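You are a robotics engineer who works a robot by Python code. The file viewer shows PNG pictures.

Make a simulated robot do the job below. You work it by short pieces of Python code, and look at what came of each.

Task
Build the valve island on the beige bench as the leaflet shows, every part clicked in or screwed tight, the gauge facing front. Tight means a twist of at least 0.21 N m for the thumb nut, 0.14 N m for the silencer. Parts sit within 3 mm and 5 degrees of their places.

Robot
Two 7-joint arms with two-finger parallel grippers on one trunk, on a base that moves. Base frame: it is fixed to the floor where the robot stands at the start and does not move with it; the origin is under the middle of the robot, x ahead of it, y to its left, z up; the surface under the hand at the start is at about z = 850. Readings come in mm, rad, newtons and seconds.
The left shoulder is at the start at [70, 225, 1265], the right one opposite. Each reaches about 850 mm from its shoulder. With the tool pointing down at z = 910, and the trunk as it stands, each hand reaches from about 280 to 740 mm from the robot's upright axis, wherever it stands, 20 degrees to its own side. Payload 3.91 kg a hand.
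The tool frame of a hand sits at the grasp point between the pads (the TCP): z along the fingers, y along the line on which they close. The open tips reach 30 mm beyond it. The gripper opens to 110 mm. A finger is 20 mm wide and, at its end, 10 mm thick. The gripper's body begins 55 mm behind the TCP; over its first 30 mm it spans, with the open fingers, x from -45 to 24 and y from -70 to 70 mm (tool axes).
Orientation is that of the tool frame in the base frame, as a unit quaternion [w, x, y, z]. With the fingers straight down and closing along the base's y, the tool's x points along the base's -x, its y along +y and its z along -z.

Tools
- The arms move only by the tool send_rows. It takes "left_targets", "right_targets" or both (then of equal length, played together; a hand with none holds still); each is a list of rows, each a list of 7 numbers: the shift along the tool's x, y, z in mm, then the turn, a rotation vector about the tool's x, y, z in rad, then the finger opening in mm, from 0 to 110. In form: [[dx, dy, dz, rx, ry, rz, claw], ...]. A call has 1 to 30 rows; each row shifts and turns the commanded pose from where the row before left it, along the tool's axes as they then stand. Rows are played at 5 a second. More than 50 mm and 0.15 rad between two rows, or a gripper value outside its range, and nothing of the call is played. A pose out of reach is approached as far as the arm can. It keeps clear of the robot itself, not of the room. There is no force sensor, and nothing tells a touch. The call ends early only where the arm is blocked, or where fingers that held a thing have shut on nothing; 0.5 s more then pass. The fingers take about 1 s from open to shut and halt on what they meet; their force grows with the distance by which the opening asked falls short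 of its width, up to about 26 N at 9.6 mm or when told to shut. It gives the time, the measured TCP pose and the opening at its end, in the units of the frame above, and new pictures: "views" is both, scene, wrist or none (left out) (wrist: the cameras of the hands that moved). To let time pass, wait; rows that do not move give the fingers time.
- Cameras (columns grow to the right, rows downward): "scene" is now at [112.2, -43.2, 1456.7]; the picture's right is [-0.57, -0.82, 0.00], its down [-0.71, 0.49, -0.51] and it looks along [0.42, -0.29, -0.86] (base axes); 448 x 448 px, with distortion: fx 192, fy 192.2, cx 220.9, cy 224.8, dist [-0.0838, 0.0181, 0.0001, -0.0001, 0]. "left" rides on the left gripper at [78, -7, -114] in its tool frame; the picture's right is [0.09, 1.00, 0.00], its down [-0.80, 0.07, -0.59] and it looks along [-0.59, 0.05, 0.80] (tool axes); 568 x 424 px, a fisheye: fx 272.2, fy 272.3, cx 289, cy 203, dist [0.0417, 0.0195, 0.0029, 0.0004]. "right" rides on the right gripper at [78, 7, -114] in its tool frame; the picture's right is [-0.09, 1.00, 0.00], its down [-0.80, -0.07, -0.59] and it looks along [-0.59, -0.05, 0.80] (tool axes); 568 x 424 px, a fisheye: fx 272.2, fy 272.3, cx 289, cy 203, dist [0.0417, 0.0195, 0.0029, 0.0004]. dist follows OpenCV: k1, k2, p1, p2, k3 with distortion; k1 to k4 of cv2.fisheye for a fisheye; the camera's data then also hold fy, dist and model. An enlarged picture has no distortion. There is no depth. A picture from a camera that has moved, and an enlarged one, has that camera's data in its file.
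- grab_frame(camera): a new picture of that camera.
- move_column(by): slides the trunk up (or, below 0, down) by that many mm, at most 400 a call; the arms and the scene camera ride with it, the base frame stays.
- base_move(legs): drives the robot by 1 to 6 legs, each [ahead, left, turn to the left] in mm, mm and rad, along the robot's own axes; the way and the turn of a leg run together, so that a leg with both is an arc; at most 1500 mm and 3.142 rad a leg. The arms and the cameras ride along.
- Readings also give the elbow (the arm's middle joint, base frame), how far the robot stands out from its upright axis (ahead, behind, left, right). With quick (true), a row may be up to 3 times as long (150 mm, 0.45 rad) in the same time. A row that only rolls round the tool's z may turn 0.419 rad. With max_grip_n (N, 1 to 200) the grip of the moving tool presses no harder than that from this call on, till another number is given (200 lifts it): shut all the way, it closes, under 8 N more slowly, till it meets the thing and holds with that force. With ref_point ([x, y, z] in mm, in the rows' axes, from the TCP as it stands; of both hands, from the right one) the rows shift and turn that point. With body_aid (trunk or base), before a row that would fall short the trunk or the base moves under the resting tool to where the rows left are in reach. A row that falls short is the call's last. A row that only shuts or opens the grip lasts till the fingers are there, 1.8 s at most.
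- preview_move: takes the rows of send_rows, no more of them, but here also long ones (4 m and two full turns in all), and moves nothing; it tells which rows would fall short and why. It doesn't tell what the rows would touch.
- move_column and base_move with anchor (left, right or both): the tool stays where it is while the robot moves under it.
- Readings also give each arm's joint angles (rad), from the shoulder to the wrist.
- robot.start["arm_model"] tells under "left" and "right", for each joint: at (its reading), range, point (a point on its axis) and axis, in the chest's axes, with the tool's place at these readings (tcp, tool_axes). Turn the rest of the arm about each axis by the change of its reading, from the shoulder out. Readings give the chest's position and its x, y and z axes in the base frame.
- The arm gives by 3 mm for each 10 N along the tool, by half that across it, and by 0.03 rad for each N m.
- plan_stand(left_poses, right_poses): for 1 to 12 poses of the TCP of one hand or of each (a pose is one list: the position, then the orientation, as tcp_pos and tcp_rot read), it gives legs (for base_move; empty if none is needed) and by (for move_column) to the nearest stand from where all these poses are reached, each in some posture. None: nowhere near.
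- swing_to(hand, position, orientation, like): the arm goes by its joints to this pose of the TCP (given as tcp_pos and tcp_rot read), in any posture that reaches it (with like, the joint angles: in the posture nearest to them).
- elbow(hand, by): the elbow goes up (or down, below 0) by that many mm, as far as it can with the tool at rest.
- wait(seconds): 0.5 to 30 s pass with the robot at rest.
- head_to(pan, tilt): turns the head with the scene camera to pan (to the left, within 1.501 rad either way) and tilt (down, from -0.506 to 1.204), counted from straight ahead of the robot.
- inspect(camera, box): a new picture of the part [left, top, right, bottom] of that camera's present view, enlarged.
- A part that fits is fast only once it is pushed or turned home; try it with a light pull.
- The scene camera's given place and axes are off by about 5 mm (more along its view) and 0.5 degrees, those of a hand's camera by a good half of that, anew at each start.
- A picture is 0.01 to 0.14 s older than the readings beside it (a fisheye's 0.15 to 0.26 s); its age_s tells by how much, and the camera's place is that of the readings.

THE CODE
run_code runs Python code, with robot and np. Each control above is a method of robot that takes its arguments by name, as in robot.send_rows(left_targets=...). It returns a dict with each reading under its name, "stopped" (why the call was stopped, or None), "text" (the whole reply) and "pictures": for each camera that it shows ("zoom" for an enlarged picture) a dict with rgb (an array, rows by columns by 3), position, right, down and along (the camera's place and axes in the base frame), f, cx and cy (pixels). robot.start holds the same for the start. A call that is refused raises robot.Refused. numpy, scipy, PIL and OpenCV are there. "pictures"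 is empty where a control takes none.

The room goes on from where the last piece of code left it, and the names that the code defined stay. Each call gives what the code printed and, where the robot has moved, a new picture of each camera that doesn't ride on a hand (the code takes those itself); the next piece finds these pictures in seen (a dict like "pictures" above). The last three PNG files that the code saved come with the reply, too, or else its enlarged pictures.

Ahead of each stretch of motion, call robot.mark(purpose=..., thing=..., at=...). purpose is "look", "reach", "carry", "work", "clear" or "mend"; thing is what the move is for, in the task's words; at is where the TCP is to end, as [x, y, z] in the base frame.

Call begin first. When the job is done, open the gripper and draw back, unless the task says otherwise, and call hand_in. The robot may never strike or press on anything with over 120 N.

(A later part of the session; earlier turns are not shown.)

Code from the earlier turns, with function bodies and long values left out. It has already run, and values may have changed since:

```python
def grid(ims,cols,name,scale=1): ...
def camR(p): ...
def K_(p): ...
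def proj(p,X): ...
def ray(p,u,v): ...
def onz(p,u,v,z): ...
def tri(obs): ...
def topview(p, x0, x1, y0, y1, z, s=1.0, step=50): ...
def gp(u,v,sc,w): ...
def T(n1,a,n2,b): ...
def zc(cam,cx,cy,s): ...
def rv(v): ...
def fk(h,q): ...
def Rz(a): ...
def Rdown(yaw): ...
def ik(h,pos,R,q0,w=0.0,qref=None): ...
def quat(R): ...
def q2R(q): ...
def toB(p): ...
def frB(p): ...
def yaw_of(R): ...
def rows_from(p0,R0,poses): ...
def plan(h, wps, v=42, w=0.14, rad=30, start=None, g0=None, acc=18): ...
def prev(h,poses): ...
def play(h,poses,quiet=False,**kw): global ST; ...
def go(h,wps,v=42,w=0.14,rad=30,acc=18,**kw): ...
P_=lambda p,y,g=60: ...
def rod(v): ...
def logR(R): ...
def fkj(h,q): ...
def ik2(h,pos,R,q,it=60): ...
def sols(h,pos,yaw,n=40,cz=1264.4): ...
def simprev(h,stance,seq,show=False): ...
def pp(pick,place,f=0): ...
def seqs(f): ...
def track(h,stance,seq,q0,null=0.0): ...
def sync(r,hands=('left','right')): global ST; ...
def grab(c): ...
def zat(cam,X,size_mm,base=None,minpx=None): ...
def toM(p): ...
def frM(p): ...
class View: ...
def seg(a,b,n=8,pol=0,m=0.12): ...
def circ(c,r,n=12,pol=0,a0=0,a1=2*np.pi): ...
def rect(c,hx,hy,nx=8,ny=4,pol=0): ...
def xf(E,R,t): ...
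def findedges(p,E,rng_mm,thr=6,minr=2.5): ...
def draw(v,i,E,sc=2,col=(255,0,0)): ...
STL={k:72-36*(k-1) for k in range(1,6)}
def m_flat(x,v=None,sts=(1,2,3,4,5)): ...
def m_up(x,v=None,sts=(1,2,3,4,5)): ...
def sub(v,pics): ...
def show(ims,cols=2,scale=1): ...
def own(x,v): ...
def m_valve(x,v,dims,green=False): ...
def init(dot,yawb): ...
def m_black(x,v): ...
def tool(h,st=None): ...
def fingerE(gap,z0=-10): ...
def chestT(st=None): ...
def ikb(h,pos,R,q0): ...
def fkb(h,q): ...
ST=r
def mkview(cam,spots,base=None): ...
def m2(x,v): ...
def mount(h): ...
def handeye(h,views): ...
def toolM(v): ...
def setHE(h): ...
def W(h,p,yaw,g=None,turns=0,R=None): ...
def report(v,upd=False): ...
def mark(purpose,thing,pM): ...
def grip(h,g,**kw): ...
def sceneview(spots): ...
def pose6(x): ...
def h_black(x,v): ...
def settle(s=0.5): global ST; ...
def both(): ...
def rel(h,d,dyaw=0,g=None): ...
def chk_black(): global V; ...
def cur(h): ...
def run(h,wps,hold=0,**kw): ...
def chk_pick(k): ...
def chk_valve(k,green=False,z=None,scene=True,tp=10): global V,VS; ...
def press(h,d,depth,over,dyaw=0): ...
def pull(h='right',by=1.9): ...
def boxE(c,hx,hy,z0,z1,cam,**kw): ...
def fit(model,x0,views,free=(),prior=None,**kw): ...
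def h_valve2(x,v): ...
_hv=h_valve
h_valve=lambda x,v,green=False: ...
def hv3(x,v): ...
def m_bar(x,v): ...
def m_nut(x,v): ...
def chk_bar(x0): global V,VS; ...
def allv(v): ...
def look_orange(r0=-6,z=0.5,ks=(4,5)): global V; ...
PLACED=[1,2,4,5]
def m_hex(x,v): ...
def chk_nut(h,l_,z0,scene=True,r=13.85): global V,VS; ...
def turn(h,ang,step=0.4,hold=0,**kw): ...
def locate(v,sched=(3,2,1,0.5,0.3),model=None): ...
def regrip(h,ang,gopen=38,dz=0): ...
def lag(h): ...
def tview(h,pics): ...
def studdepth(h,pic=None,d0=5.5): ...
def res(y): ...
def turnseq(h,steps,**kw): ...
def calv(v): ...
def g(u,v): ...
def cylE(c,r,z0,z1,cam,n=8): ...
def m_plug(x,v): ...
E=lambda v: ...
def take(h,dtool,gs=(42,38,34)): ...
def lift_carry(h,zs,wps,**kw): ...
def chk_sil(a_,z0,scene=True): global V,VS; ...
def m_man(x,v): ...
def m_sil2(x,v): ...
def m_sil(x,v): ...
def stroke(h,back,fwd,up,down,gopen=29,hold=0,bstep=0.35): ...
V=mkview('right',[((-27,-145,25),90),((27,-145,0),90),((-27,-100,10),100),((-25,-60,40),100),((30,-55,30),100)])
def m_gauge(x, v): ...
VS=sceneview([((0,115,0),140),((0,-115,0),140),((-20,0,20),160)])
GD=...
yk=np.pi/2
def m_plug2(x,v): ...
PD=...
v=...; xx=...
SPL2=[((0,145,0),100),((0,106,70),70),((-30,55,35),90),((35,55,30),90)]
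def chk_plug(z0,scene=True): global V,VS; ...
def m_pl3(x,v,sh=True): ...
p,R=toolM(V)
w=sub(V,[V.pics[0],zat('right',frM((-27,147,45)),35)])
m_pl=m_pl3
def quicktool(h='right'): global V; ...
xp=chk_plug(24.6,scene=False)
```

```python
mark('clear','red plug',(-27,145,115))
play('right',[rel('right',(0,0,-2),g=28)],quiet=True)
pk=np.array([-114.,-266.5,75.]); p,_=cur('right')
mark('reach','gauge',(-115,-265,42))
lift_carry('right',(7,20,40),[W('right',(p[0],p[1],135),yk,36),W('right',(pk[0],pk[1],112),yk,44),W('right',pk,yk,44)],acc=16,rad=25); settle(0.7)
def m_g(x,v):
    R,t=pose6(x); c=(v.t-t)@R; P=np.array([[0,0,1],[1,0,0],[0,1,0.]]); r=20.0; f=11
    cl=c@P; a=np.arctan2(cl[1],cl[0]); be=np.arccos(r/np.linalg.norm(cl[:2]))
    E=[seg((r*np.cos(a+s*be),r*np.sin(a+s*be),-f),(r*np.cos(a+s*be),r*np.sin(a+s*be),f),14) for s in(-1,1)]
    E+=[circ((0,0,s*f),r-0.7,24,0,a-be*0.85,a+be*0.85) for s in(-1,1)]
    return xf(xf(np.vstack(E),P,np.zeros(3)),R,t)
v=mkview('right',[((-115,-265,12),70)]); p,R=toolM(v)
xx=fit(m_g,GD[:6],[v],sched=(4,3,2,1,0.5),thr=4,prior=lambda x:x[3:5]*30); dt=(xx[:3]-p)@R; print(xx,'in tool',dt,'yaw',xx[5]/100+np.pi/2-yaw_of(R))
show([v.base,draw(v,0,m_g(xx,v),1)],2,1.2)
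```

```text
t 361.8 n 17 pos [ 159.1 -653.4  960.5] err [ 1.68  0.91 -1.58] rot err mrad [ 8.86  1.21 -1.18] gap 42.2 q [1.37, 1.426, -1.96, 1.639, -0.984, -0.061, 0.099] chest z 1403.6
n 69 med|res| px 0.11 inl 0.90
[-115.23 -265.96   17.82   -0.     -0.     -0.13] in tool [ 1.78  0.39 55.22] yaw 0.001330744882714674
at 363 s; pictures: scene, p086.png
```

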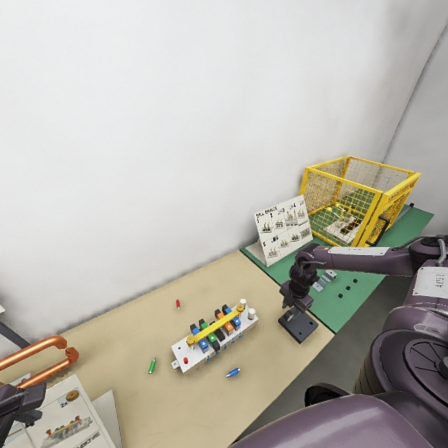

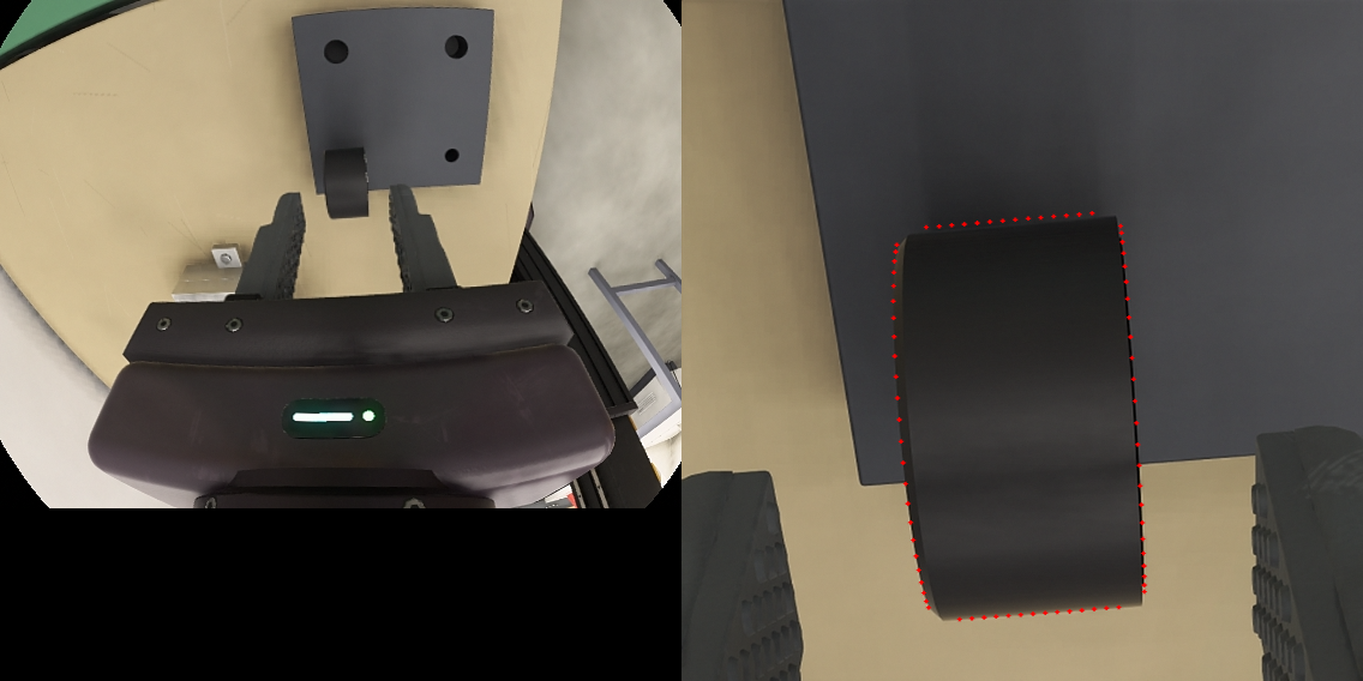

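```python
def m_g2(x,v):
    R,t=pose6(x); c=(v.t-t)@R; P=np.array([[0,0,1],[1,0,0],[0,1,0.]]); r=19.93; f=x[6]
    cl=c@P; a=np.arctan2(cl[1],cl[0]); be=np.arccos(r/np.linalg.norm(cl[:2]))
    E=[seg((r*np.cos(a+s*be),r*np.sin(a+s*be),-10),(r*np.cos(a+s*be),r*np.sin(a+s*be),9),20) for s in(-1,1)]
    E+=[circ((0,0,-f),r,24,0,a-be*0.85,a+be*0.85),circ((0,0,f),r-1.5,24,0,a-be*0.85,a+be*0.85)]
    return xf(xf(np.vstack(E),P,np.zeros(3)),R,t)
xx=fit(m_g2,[*xx,11],[v],sched=(1.5,1,0.5,0.3),thr=3,prior=lambda x:x[3:5]*30); dt=(xx[:3]-p)@R; print(xx,'in tool',dt); GF=xx[6]
assert np.abs(dt[:2]).max()<3 and abs(dt[2]-57)<3
take('right',(dt[0],dt[1],dt[2]-25),gs=(42,38,34))
mark('carry','gauge',(27,145,57))
p,_=cur('right')
lift_carry('right',(4,11,20,30),[W('right',(p[0],p[1],150),yk),W('right',(-20,90,175),yk),W('right',(27,150,165),yk+0.004),W('right',(27,143.5,130),yk+0.004),W('right',(27,143.5,83),yk+0.004)],acc=11,rad=35,v=40); settle(0.8)
def chk_gauge(z0,scene=True):
    global V,VS
    V=mkview('right',[((27,145,z0-12),85)]+SPL2); locate(V); p,R=report(V); vs=[sub(V,V.pics[:1])]
    x=fit(m_g2,[p[0],p[1],z0,0,0,0,GF],vs,sched=(3,2,1,0.5),thr=4,prior=lambda x:np.r_[x[3:5]*30,(x[6]-GF)*3]); print('centre',x,fit.sd,'in tool',(x[:3]-p)@R)
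    VS=sceneview([((27,145,z0-20),90),((0,115,0),140),((0,-115,0),140),((-20,0,20),160)]); locate(VS); vs.append(sub(VS,VS.pics[:1]))
    show([draw(v,0,np.vstack([m_g2(x,v),circ((27,145,0),4.63)]),1) for v in vs],2,1.3); return x
xg=chk_gauge(toM(ST['right_tcp_pos'])[2]-25)
```

```text
n 89 med|res| px 0.11 inl 0.97
[-115.07 -264.73   16.     -0.     -0.     -0.09   11.21] in tool [ 0.56  0.22 57.05]
t 364.4 n 4 pos [ 156.5 -652.6  927.4] err [-0.51  2.15 -2.63] rot err mrad [ 3.39 -4.95 -2.84] gap 21.4 q [1.381, 1.36, -2.091, 1.581, -0.859, -0.044, 0.113] chest z 1403.6
t 369.9 n 22 pos [ 437.5 -321.   971.5] err [-0.12  2.44  1.42] rot err mrad [ 3.4  -4.95 -6.84] gap 21.4 q [1.454, 0.286, -1.986, 1.478, -1.108, -0.077, 1.098] chest z 1406.4
n 339 med|res| px 0.25 inl 0.86
tool M [ 26.61 145.53  83.08] yaw 1.5681 tilt mrad [ 2.9  -0.68] | vs cmd [-0.39  2.03  0.08] [ 2.9  -0.67 -6.73] | vs reading [ 0.51 -0.24 -1.44]
n 92 med|res| px 0.37 inl 0.78
centre [ 26.8  145.01  58.72  -0.    -0.    -0.43  11.03] [0.04 0.07 0.14 0.02 0.02 0.25 0.02] in tool [ 0.59 -0.17 24.36]
n 402 med|res| px 0.33 inl 0.93
at 371 s; pictures: scene, p087.png
```

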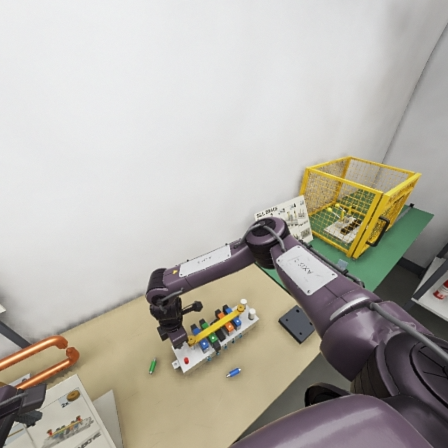

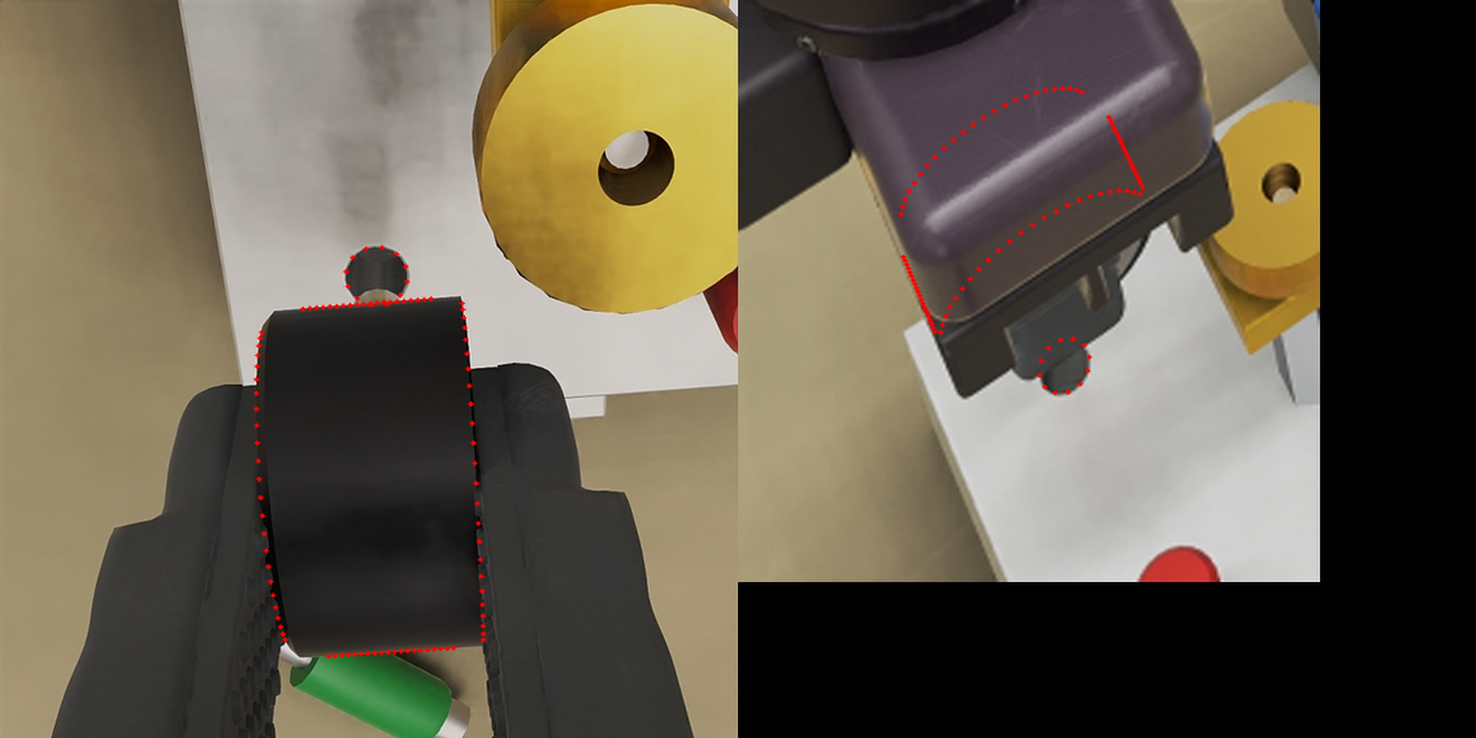

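```python
tp=onz(w.pic(1),279,139,51.06-24.9-13); tg_=onz(V.pic(0),*g(377,288),xg[2]-32.5-13); print(tp-[-27.02,147.69,0],tg_-[*xg[:2],0])
e=(tg_-(tp-[-27.02,147.69,0]))[:2]-[27,145]; print('stem error',e)
if np.abs(e).max()<1.2:
    mark('work','gauge',(27,145,57))
    c=-(0.6*e+0.4*(xg[:2]-[27,145]))
    play('right',[rel('right',(c[0],c[1],-z),0.003) for z in(2,5,8,11,14,17,20,23.5,27,30,33,33,33)])
    xg=chk_gauge(toM(ST['right_tcp_pos'])[2]-24.4)
```

```text
[-0.45 -3.41 13.16] [-0.28 -3.83 13.22]
stem error [-0.04 -0.4 ]
t 373.4 n 13 pos [ 438.  -322.8  944.1] err [0.2  0.46 7.02] rot err mrad [-0.51 -2.78 -0.97] gap 21.4 q [1.401, 0.257, -2.009, 1.401, -1.068, -0.086, 1.051] chest z 1405.6
n 274 med|res| px 0.28 inl 0.86
tool M [ 26.93 145.26  57.35] yaw 1.5770 tilt mrad [1.82 0.24] | vs cmd [-0.17  1.53  7.35] [ 1.82  0.24 -0.76] | vs reading [-0.19  1.03  0.33]
n 88 med|res| px 0.19 inl 0.78
centre [ 27.16 145.12  32.54   0.    -0.     0.11  11.09] [0.03 0.06 0.09 0.02 0.02 0.23 0.02] in tool [ 0.19 -0.23 24.81]
n 388 med|res| px 0.47 inl 0.88
at 373 s; pictures: scene, p088.png
```

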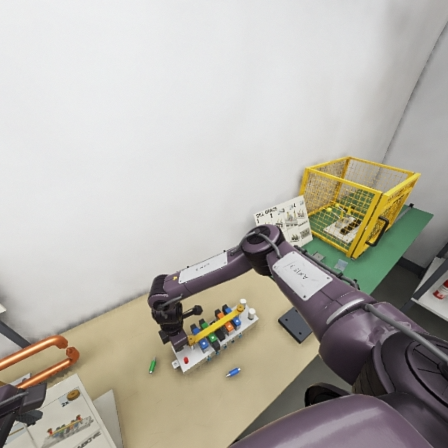

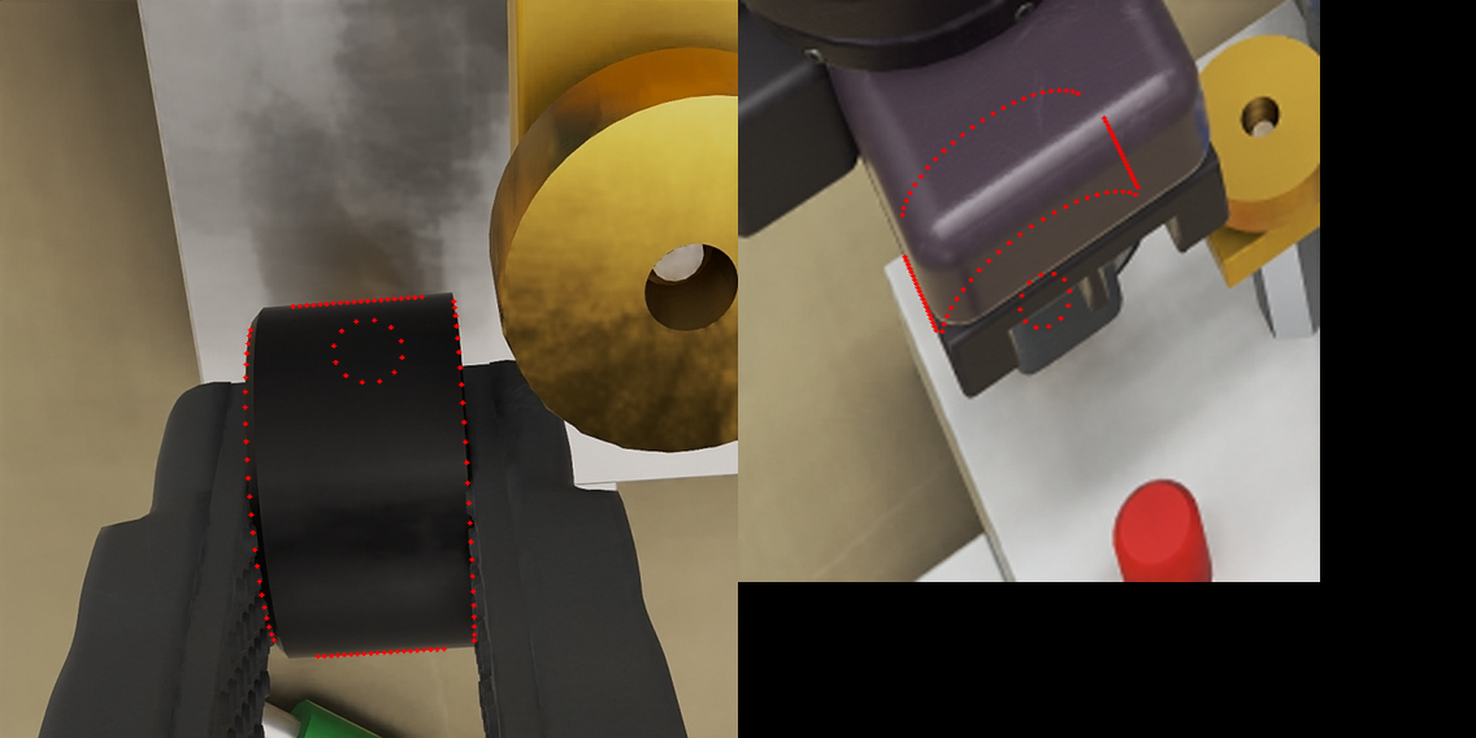

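```python
rose=pull(by=1.8)
if rose<0.5:
    mark('clear','gauge',(-90,-260,240))
    play('right',[rel('right',(0,0,-1.8),g=38)],quiet=True); p,y_=cur('right')
    lift_carry('right',(5,14,28,45),[W('right',(p[0],p[1],165),y_,44),W('right',(-90,-260,240),y_,70)],acc=16,rad=30); settle(0.6)
    VS=sceneview([((0,125,25),130),((0,-125,25),130),((-10,0,25),160)]); locate(VS); LASTS=VS
    VF=mkview('right',[((0,-130,30),130),((0,-20,30),150)])
    show(VS.pics+[zat('scene',frM((0,0,20)),400)],2,1.5); show([VF.base]+VF.pics,3)
```

```text
t 374.3 n 4 pos [ 438.  -322.8  944.1] err [ 0.2   0.46 -2.13] rot err mrad [-0.51 -2.78 -0.97] gap 21.4 q [1.403, 0.264, -2.005, 1.417, -1.07, -0.094, 1.058] chest z 1406.1
n 239 med|res| px 0.26 inl 0.86
tool M [ 26.96 145.26  57.42] yaw 1.5774 tilt mrad [2.19 0.53] | vs cmd [-0.14  1.52 -1.73] [ 2.19  0.53 -0.38] | vs reading [-0.17  1.02  0.4 ]
rose by 0.06972172927100928
t 380.0 n 18 pos [ 180.2 -654.  1124.3] err [-1.95  2.96 -2.78] rot err mrad [ 6.7  -2.67 -2.62] gap 70.7 q [2.416, 1.503, -2.503, 1.806, -1.47, 0.035, 0.176] chest z 1405.6
n 323 med|res| px 0.38 inl 0.89
at 381 s; pictures: scene, p089.png, p090.png
```

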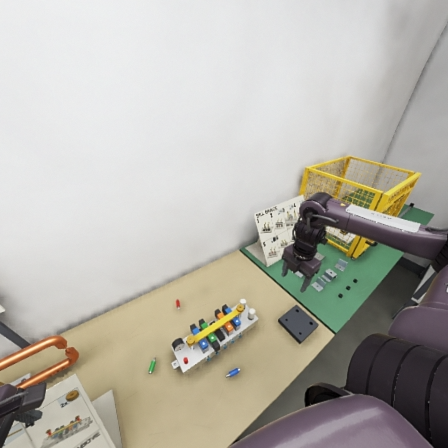

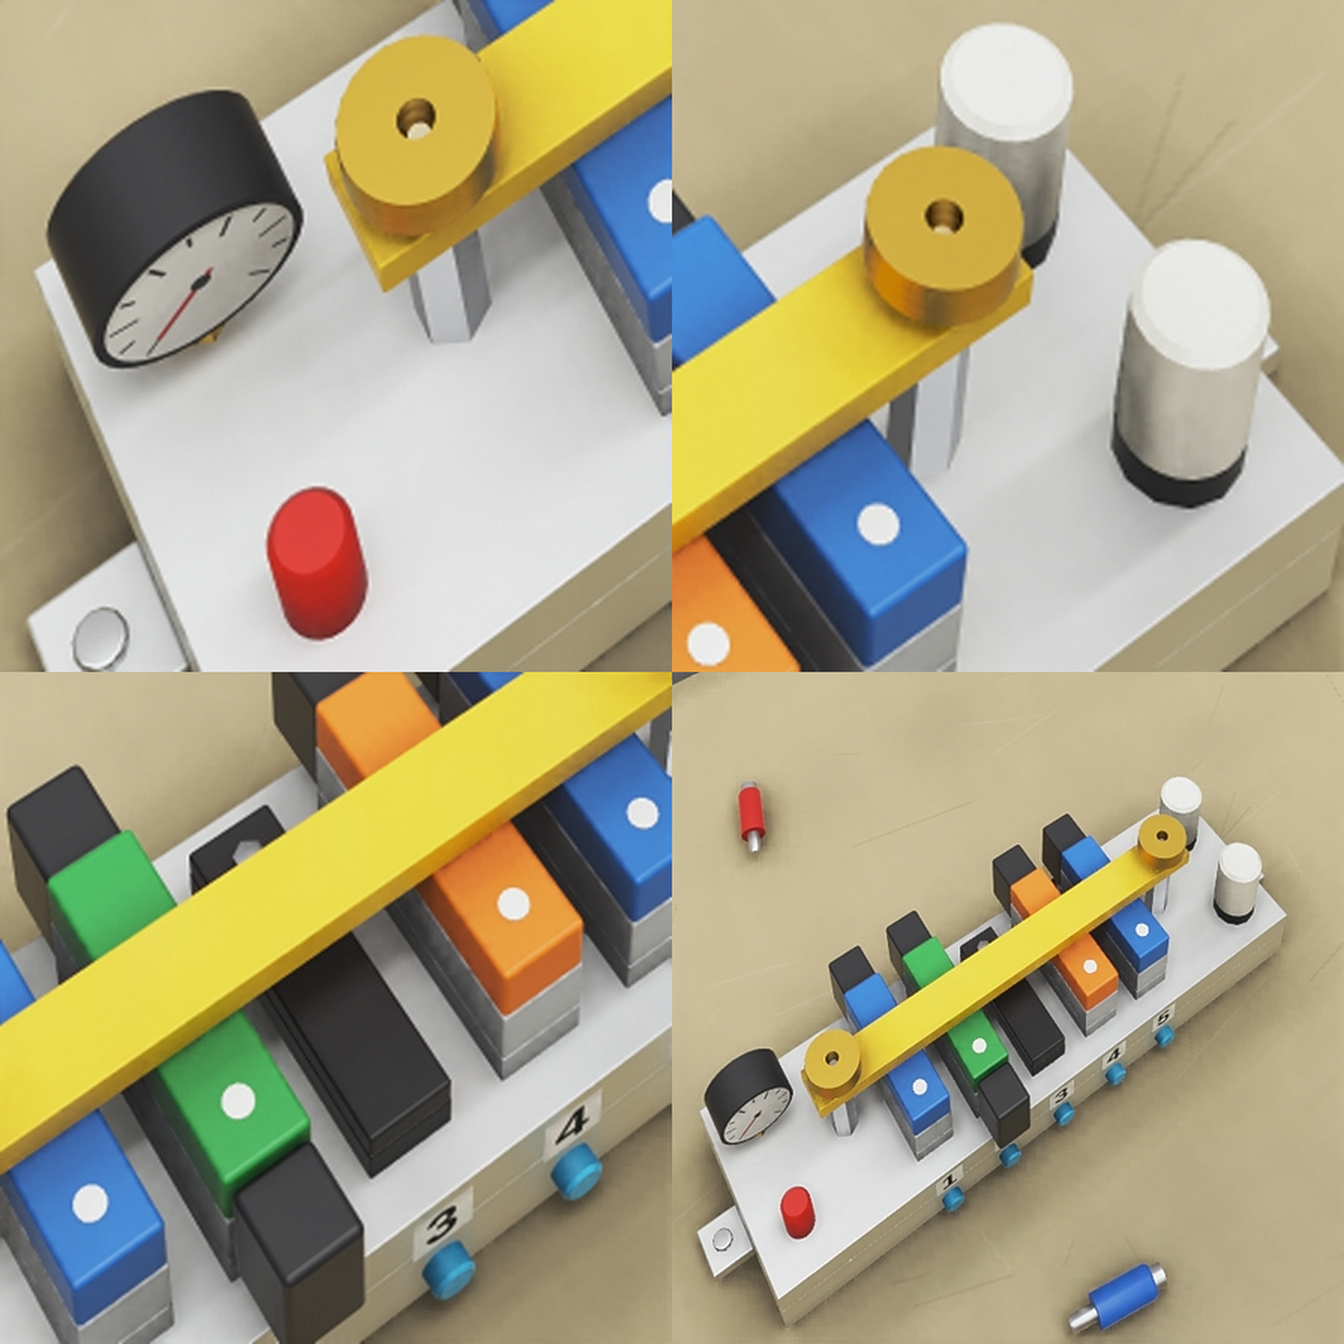

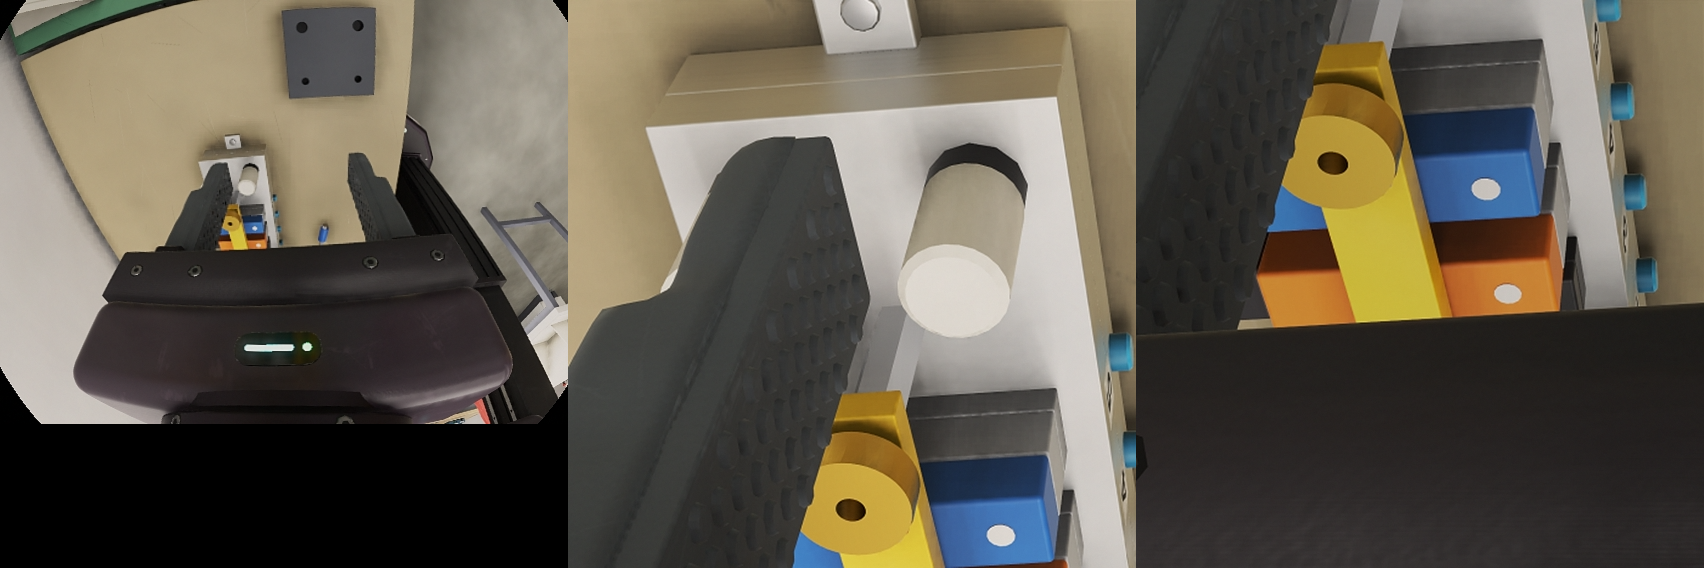

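```python
VQ=sub(VS,[zat('scene',frM(X),s) for X,s in [((27,145,30),70),((-27,145,12),60),((0,-145,25),110),((-10,-54,20),130),((-10,54,20),130)]])
x=fit(lambda x,v:m_gauge(np.r_[x,GD[6:]],v),[27,145,32.5,0,0,0],[sub(VQ,VQ.pics[:1])],sched=(1.5,1,0.5),thr=4,prior=lambda x:np.r_[x[3]*30,(x[2]-32.5)*5]); print('gauge',x[:3],'pitch, yaw deg',np.degrees(x[4:]/100))
print('plug',fit(m_pl,[-27,145,24.7],[VQ],sched=(1,0.5),prior=lambda x:(x[2:]-24.7)*5,verbose=False))
for a_ in(27,-27): print('silencer',fit(m_sil,[a_,-145,46.5],[VQ],sched=(1,0.5),prior=lambda x:(x[:2]-[a_,-145])*30,verbose=False))
for s in(1,-1): print('nut',fit(lambda x,v:m_nut([*x,13.75,3.3],v),[0,s*106,73.5],[VS],sched=(1,0.5),prior=lambda x:(x[:2]-[0,s*106])*30,verbose=False))
for k in PLACED: print(k,fit(lambda x,v:_hv(x,v,k==2),[0,STL[k],0,0,0,0],[VQ],sched=(1,0.6,0.4),prior=lambda x:np.r_[x[4]*5,x[2]*5],verbose=False)-[0,STL[k],0,0,0,0])
print(ST['left_finger_gap'],ST['right_finger_gap'])
show([grab('left'),zc('scene',70,385,125)],2,1.2)
```

```text
n 92 med|res| px 0.29 inl 0.85
gauge [ 28.62 144.84  28.46] pitch, yaw deg [0.14 0.65]
plug [-27.21 145.    24.7 ]
silencer [  26.9  -145.     46.81]
silencer [ -27.13 -145.     46.85]
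nut [ -0.   105.99  73.43]
nut [  -0.   -106.2    73.38]
1 [0.02 0.41 0.06 0.68 0.51 0.43]
2 [-0.14  0.19  0.   -0.33 -0.   -0.08]
4 [ 0.03 -0.    0.05 -0.32  0.02  0.21]
5 [-0.04  0.27 -0.01  0.88 -0.07  0.04]
69.4 70.7
at 381 s; pictures: p091.png
```

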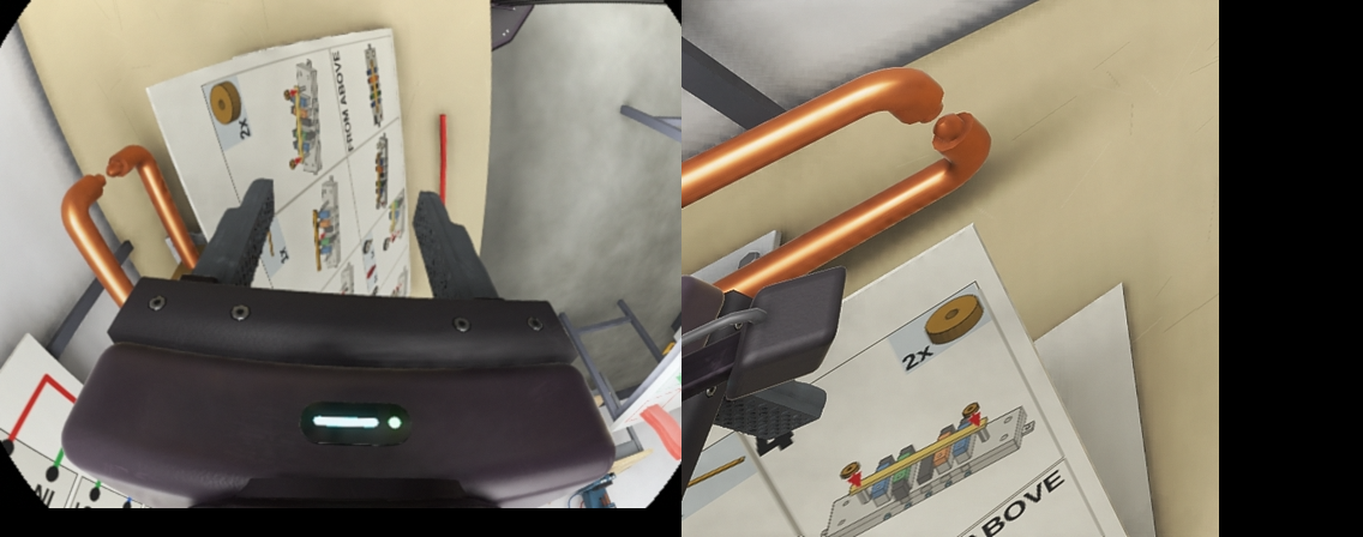

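Request:
hand_in()

```text
Handed in.
```

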